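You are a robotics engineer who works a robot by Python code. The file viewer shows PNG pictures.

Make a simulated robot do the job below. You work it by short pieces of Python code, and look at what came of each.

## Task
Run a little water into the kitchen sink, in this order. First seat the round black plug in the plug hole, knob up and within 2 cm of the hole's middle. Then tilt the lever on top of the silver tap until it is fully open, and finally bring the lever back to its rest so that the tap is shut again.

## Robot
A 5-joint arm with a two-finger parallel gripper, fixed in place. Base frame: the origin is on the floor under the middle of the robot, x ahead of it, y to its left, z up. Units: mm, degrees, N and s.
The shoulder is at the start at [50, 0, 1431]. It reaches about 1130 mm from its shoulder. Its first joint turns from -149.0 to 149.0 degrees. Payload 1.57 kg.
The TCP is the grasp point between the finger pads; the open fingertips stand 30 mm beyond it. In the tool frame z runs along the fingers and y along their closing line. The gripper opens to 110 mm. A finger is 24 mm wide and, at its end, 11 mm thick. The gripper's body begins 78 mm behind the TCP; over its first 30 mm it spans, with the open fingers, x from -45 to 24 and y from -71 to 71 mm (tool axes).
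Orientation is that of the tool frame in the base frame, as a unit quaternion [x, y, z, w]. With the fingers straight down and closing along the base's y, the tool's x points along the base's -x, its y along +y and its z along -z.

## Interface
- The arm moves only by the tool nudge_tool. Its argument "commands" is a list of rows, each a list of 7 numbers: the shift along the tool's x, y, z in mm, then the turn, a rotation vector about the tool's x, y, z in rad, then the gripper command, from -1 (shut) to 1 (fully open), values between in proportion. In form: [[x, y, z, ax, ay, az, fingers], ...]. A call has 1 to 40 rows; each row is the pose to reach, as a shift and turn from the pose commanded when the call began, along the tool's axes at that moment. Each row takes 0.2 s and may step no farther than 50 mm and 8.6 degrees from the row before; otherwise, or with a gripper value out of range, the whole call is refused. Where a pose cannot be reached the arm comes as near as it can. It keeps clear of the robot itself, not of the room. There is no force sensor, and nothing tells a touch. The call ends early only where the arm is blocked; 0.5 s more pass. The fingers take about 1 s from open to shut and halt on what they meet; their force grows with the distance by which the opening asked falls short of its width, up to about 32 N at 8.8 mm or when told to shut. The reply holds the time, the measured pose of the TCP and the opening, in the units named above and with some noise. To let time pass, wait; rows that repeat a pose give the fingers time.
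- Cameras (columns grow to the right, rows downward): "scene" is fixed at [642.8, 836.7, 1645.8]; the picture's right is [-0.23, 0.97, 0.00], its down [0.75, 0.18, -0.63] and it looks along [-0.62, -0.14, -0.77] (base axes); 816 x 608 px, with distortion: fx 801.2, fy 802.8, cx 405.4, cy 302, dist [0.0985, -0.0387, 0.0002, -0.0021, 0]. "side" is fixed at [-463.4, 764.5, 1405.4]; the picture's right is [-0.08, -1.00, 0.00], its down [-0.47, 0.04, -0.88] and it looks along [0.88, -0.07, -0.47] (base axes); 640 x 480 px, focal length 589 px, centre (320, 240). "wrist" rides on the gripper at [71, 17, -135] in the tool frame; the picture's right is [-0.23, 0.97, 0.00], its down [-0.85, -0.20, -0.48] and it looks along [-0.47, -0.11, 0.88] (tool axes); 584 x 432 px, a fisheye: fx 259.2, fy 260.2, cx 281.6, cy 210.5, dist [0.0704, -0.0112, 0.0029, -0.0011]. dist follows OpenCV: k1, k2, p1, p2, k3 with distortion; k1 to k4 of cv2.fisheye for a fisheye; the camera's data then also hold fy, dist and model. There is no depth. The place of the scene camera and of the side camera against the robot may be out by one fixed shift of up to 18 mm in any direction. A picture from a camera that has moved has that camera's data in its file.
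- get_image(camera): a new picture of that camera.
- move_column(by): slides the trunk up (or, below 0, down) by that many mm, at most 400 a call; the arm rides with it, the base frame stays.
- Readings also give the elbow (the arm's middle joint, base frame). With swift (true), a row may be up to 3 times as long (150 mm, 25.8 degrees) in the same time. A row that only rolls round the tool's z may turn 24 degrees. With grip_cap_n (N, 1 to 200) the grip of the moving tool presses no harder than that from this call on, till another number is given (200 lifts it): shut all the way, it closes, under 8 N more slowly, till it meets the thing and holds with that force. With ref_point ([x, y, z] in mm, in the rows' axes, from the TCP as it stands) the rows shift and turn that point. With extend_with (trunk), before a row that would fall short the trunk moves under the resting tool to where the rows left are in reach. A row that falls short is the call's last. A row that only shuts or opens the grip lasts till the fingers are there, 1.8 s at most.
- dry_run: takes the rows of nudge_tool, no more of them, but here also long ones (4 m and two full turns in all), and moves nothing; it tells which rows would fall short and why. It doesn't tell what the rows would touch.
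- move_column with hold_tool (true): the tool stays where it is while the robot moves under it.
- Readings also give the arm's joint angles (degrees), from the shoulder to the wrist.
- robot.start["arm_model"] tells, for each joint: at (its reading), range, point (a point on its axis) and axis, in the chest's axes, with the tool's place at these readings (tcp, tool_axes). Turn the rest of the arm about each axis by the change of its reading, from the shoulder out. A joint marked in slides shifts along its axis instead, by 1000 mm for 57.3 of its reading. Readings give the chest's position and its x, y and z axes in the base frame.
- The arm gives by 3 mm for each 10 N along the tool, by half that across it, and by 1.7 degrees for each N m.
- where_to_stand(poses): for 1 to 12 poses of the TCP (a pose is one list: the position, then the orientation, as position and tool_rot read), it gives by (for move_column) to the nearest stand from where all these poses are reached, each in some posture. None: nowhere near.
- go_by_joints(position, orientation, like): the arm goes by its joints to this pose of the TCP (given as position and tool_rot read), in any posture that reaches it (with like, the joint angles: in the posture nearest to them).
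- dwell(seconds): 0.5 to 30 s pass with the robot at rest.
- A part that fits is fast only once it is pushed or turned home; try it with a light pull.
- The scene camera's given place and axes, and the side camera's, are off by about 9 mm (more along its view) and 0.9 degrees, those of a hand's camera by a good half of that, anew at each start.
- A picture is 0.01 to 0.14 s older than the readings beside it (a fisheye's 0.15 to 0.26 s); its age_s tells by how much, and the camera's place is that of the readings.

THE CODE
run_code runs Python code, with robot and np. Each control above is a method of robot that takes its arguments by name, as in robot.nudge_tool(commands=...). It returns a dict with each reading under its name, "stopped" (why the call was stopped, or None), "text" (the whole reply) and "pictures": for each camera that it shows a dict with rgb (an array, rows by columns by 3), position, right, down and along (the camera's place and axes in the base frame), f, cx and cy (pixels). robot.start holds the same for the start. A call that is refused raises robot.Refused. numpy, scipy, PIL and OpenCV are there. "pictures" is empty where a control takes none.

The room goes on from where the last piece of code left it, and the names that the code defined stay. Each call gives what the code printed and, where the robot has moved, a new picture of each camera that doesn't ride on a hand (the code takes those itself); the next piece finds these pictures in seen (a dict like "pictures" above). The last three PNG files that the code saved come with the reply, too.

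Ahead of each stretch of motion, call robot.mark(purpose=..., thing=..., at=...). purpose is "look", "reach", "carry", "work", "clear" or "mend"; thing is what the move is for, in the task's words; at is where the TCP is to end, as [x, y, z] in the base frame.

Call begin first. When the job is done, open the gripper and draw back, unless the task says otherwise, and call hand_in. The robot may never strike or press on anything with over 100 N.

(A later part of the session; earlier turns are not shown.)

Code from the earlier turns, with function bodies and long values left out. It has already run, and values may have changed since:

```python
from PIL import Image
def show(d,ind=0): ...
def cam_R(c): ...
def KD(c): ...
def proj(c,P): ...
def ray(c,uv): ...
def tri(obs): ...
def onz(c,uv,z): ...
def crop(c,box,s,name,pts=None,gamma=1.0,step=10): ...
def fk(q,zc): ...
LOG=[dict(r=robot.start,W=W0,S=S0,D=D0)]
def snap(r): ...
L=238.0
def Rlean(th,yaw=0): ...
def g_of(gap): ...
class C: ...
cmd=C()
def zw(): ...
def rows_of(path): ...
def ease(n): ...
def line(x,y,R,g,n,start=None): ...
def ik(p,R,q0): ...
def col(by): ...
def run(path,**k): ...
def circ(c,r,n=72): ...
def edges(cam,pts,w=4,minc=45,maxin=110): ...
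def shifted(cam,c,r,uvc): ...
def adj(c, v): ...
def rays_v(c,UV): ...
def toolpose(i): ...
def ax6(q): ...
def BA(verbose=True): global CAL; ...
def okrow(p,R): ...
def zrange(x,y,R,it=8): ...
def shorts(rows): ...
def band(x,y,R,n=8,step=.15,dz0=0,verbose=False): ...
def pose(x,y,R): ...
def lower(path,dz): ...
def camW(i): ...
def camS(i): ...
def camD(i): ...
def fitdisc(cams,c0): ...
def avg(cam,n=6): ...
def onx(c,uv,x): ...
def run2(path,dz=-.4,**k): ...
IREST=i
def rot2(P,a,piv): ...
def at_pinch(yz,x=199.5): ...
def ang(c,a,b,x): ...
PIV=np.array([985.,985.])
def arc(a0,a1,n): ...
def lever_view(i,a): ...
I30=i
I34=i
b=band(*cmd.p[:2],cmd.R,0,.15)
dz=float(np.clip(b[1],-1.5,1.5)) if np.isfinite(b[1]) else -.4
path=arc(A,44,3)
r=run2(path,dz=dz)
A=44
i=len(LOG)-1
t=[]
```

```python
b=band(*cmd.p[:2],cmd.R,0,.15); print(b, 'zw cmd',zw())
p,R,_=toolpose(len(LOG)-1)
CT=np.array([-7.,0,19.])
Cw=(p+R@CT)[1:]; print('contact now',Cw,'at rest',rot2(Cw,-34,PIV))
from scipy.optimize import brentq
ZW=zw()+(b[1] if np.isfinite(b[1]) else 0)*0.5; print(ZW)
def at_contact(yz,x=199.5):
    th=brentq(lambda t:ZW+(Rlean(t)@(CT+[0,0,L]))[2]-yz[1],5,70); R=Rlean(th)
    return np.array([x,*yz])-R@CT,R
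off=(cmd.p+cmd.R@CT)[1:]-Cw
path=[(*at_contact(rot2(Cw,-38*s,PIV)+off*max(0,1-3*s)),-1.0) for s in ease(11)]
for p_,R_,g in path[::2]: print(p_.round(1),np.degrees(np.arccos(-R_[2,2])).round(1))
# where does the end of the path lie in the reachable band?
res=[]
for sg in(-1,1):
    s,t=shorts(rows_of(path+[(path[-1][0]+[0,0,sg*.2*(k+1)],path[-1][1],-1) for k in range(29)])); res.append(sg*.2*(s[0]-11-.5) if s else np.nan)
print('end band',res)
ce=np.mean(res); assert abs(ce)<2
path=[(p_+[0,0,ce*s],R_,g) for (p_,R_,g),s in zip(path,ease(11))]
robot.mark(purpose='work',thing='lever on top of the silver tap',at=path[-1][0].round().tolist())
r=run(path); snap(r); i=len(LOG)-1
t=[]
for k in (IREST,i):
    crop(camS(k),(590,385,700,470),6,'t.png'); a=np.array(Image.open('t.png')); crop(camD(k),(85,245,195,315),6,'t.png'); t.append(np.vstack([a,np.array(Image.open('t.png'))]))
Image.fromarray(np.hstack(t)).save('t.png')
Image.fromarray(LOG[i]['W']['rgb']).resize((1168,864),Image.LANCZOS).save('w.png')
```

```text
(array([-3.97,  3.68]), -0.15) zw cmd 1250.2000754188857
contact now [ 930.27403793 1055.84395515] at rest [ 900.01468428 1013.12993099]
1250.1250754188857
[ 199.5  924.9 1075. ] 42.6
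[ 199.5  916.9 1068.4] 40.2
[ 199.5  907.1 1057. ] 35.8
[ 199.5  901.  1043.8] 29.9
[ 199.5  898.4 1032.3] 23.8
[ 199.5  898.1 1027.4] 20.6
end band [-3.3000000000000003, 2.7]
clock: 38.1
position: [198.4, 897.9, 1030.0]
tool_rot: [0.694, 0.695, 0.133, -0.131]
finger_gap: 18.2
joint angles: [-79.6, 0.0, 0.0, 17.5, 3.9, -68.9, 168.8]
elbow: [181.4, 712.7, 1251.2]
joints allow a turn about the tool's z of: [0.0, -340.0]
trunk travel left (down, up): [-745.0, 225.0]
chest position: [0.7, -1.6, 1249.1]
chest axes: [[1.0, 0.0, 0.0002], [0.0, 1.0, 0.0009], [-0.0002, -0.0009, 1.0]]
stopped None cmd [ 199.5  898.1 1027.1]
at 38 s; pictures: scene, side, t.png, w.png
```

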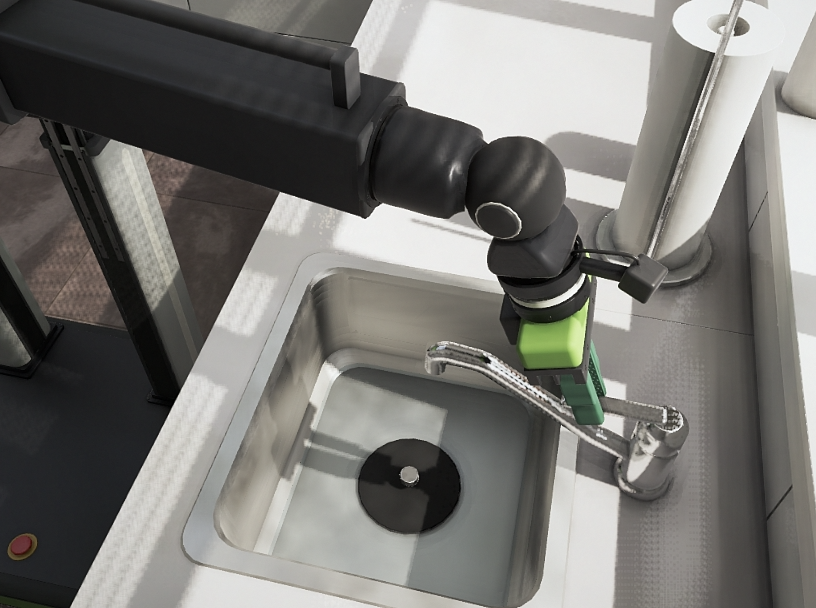

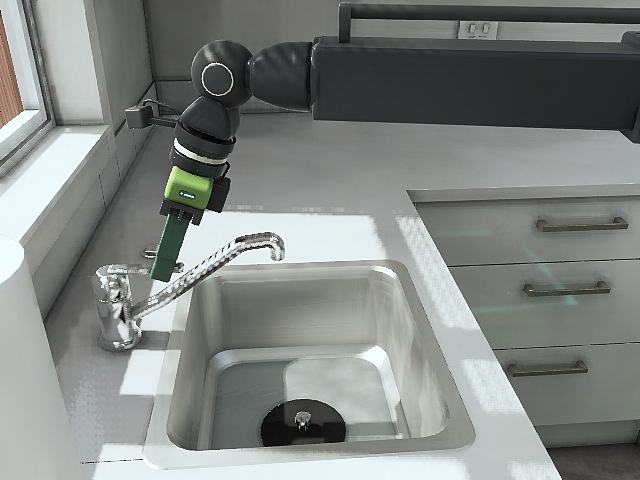

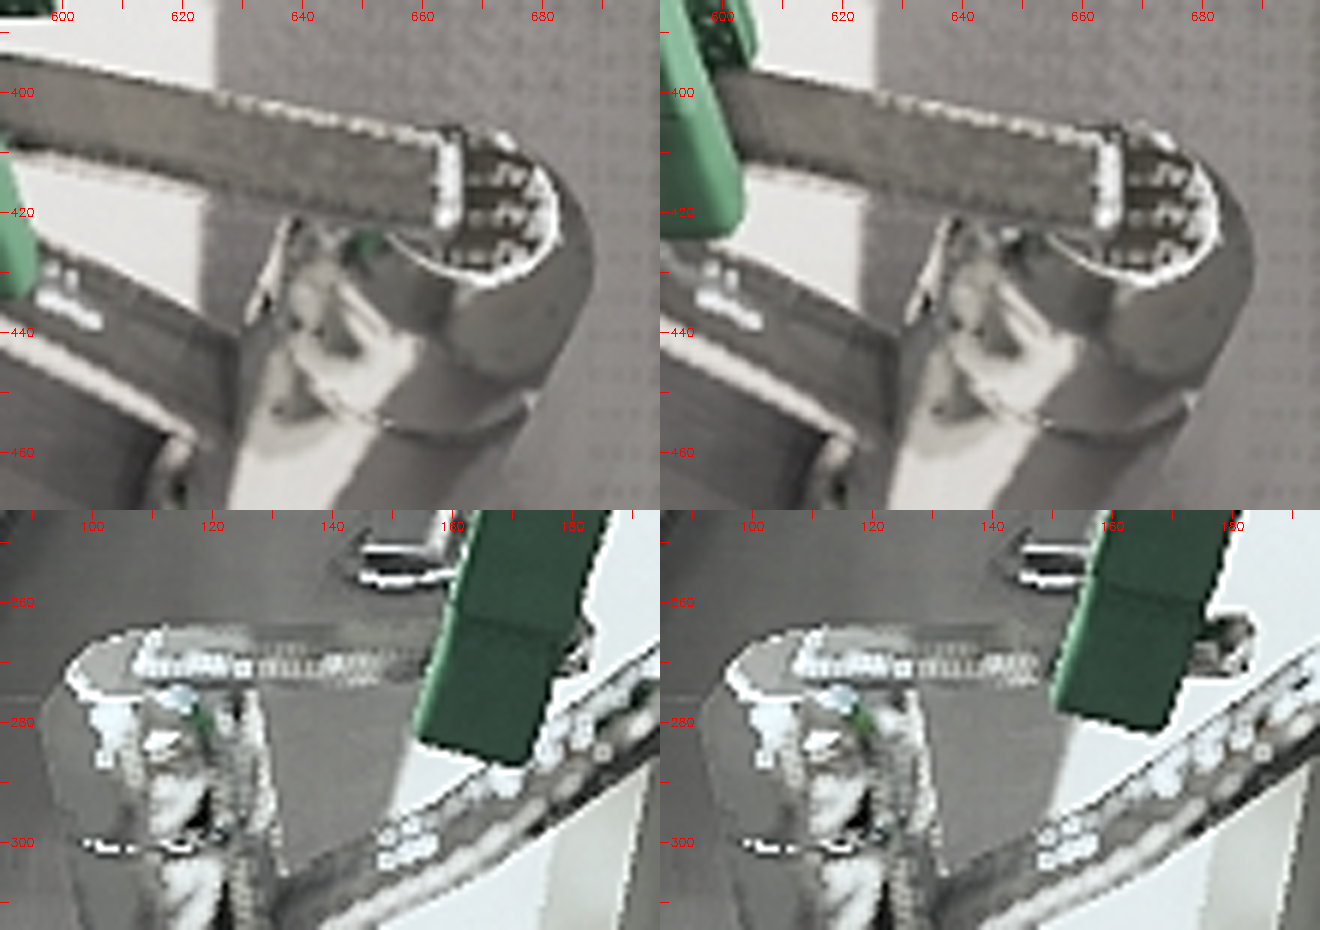

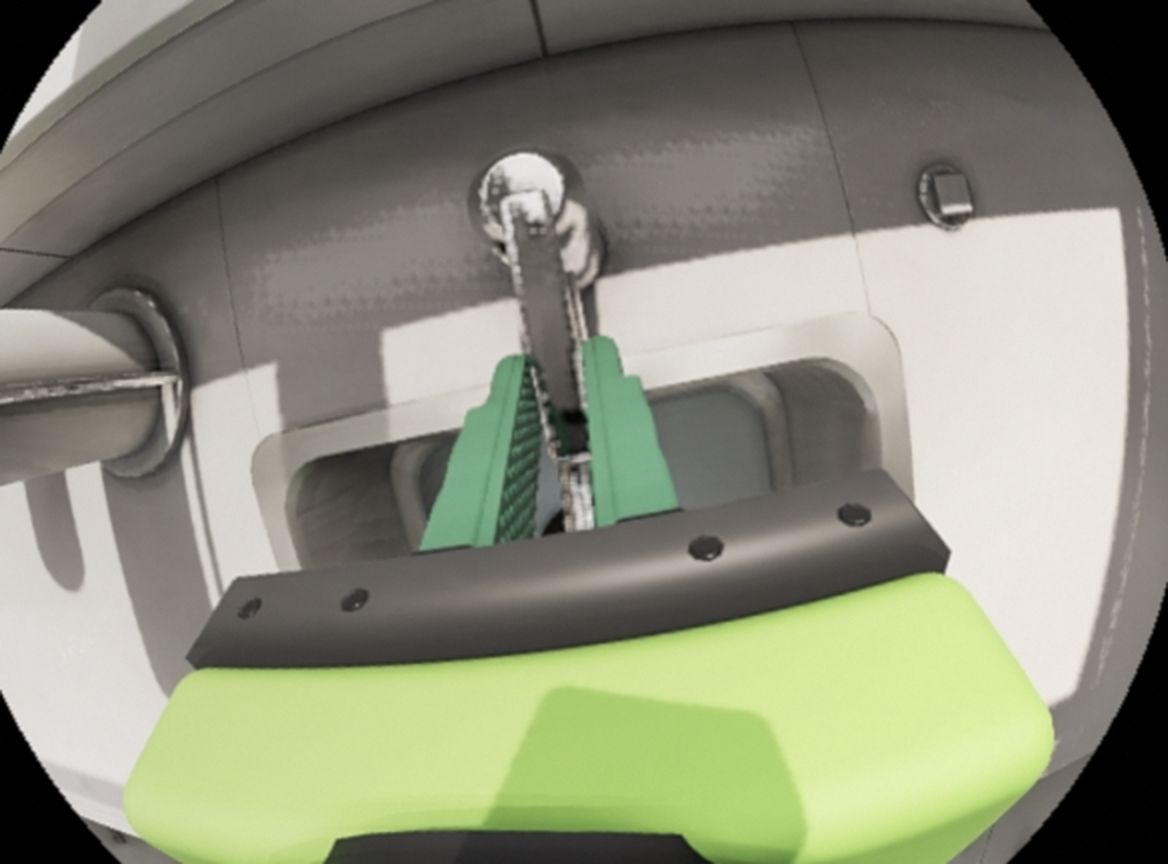

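```python
robot.mark(purpose='clear',thing='lever on top of the silver tap',at=[199,898,1197])
r=run([(cmd.p.copy(),cmd.R,1.0)],grip_cap_n=200); assert r['finger_gap']>60
r=col(170); snap(r); i=len(LOG)-1
print('plug',fitdisc([camS(i),camD(i)],[180,731,731]),'hole',CAL.C['h'].round(1))
t=[]
for k in (0,i):
    crop(camS(k),(550,375,700,470),4,'t.png'); a=np.array(Image.open('t.png')); crop(camD(k),(80,245,230,325),4,'t.png'); t.append(np.vstack([a,np.array(Image.open('t.png'))]))
Image.fromarray(np.hstack(t)).save('t.png')
crop(camS(i),(270,330,550,590),4,'a.png',proj(camS(i),circ(CAL.C['h'],43.4,24)))
```

```text
clock: 39.0
position: [200.2, 898.6, 1026.3]
tool_rot: [0.695, 0.696, 0.129, -0.127]
finger_gap: 109.2
joint angles: [-79.6, 0.0, 0.0, 17.6, 3.9, -69.5, 168.8]
elbow: [181.0, 715.9, 1246.9]
joints allow a turn about the tool's z of: [0.0, -340.0]
trunk travel left (down, up): [-745.0, 225.0]
chest position: [-0.0, -1.8, 1248.8]
chest axes: [[1.0, 0.0, 0.0002], [0.0, 1.0, 0.0], [-0.0002, 0.0, 1.0]]
stopped None cmd [ 199.5  898.1 1027.1]
clock: 41.4
position: [199.5, 898.8, 1197.2]
tool_rot: [0.695, 0.697, 0.127, -0.127]
finger_gap: 109.2
joint angles: [-79.6, 0.0, 0.0, 17.6, 3.8, -69.6, 168.9]
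elbow: [180.6, 716.0, 1420.4]
trunk travel left (down, up): [-915.0, 55.0]
chest position: [0.4, -1.3, 1419.1]
chest axes: [[1.0, 0.0, 0.0002], [0.0, 1.0, 0.0], [-0.0002, 0.0, 1.0]]
stopped None cmd [ 199.5  898.1 1197.1]
plug (array([179.7, 731. , 731.4]), np.float64(0.21)) hole [180.  730.8 726.6  43.4]
at 41 s; pictures: scene, side, t.png, a.png
```

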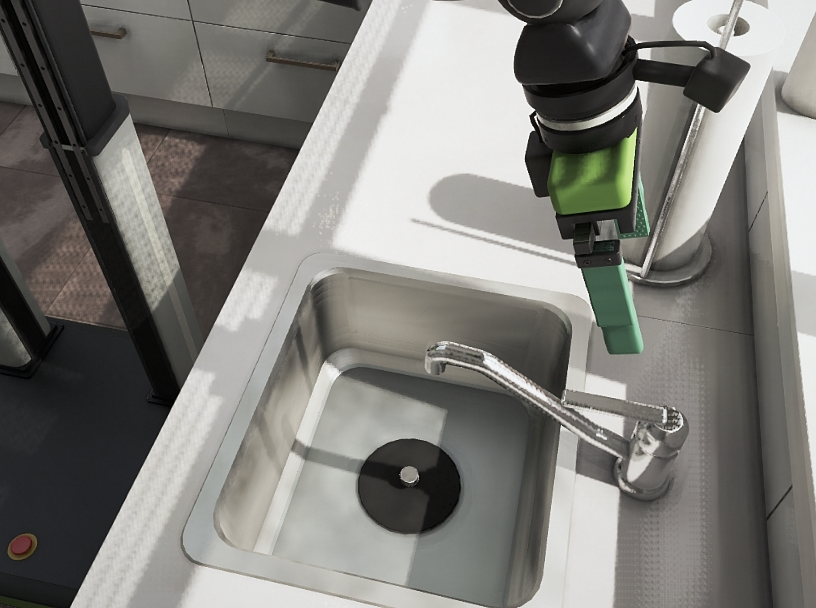

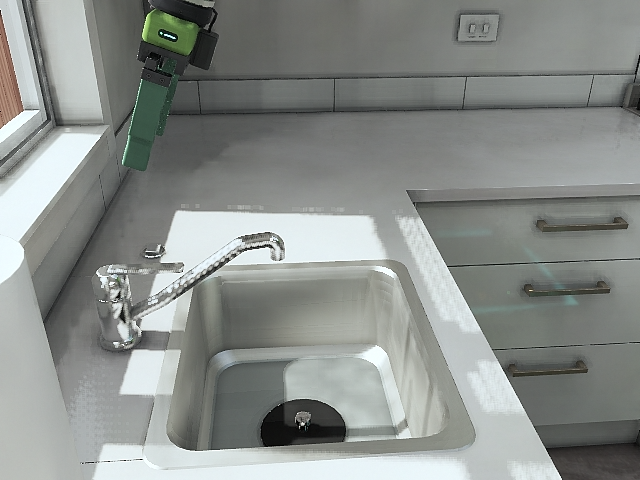

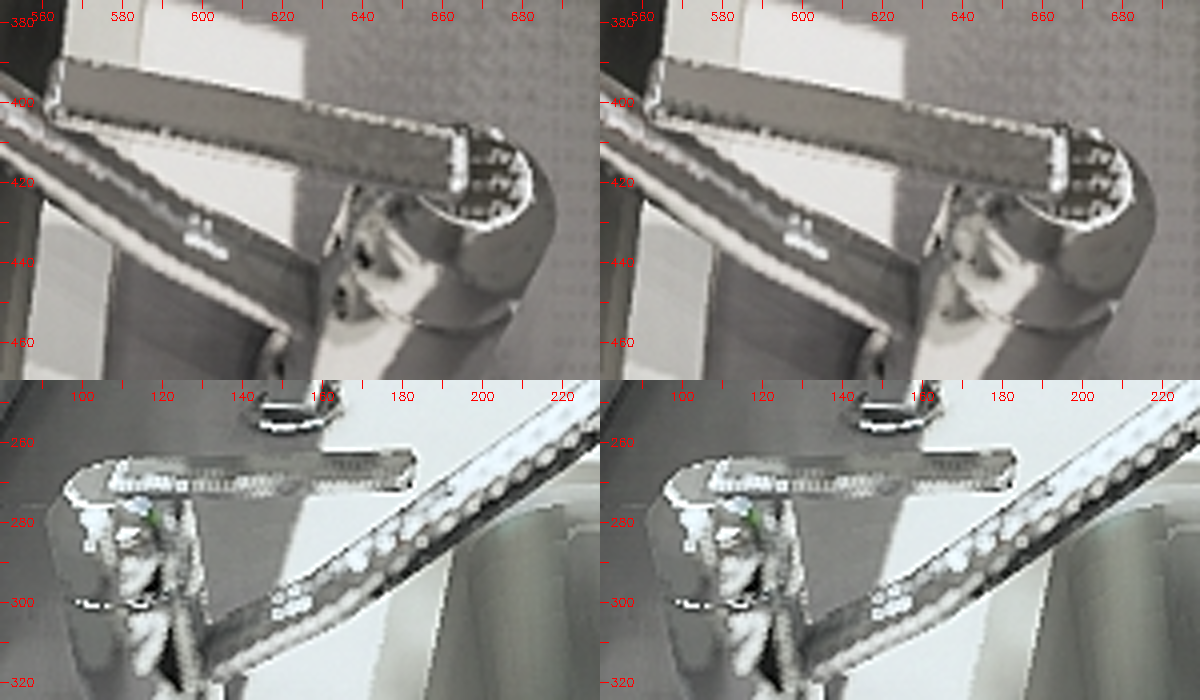

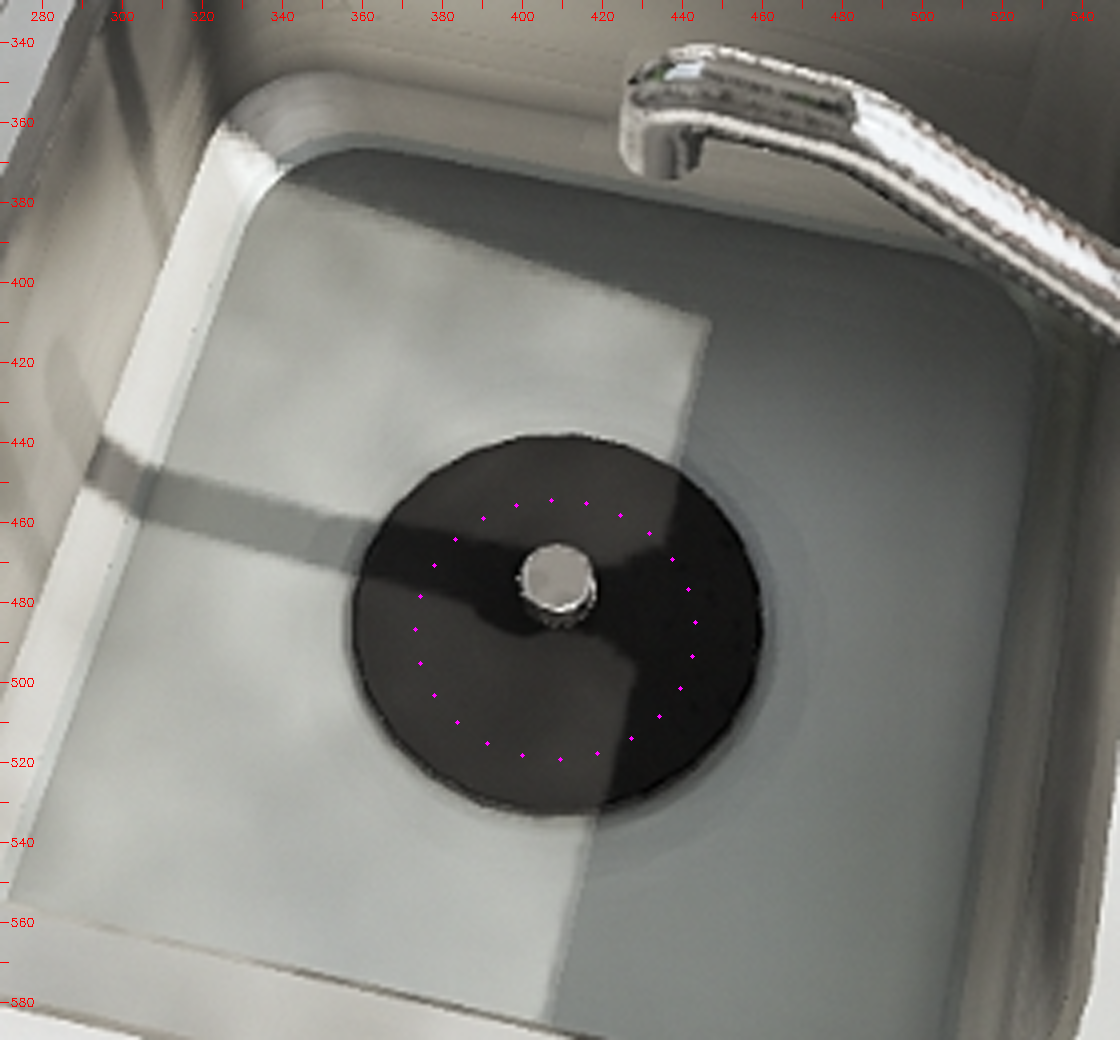

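Request:
hand_in()

```text
Handed in.
```

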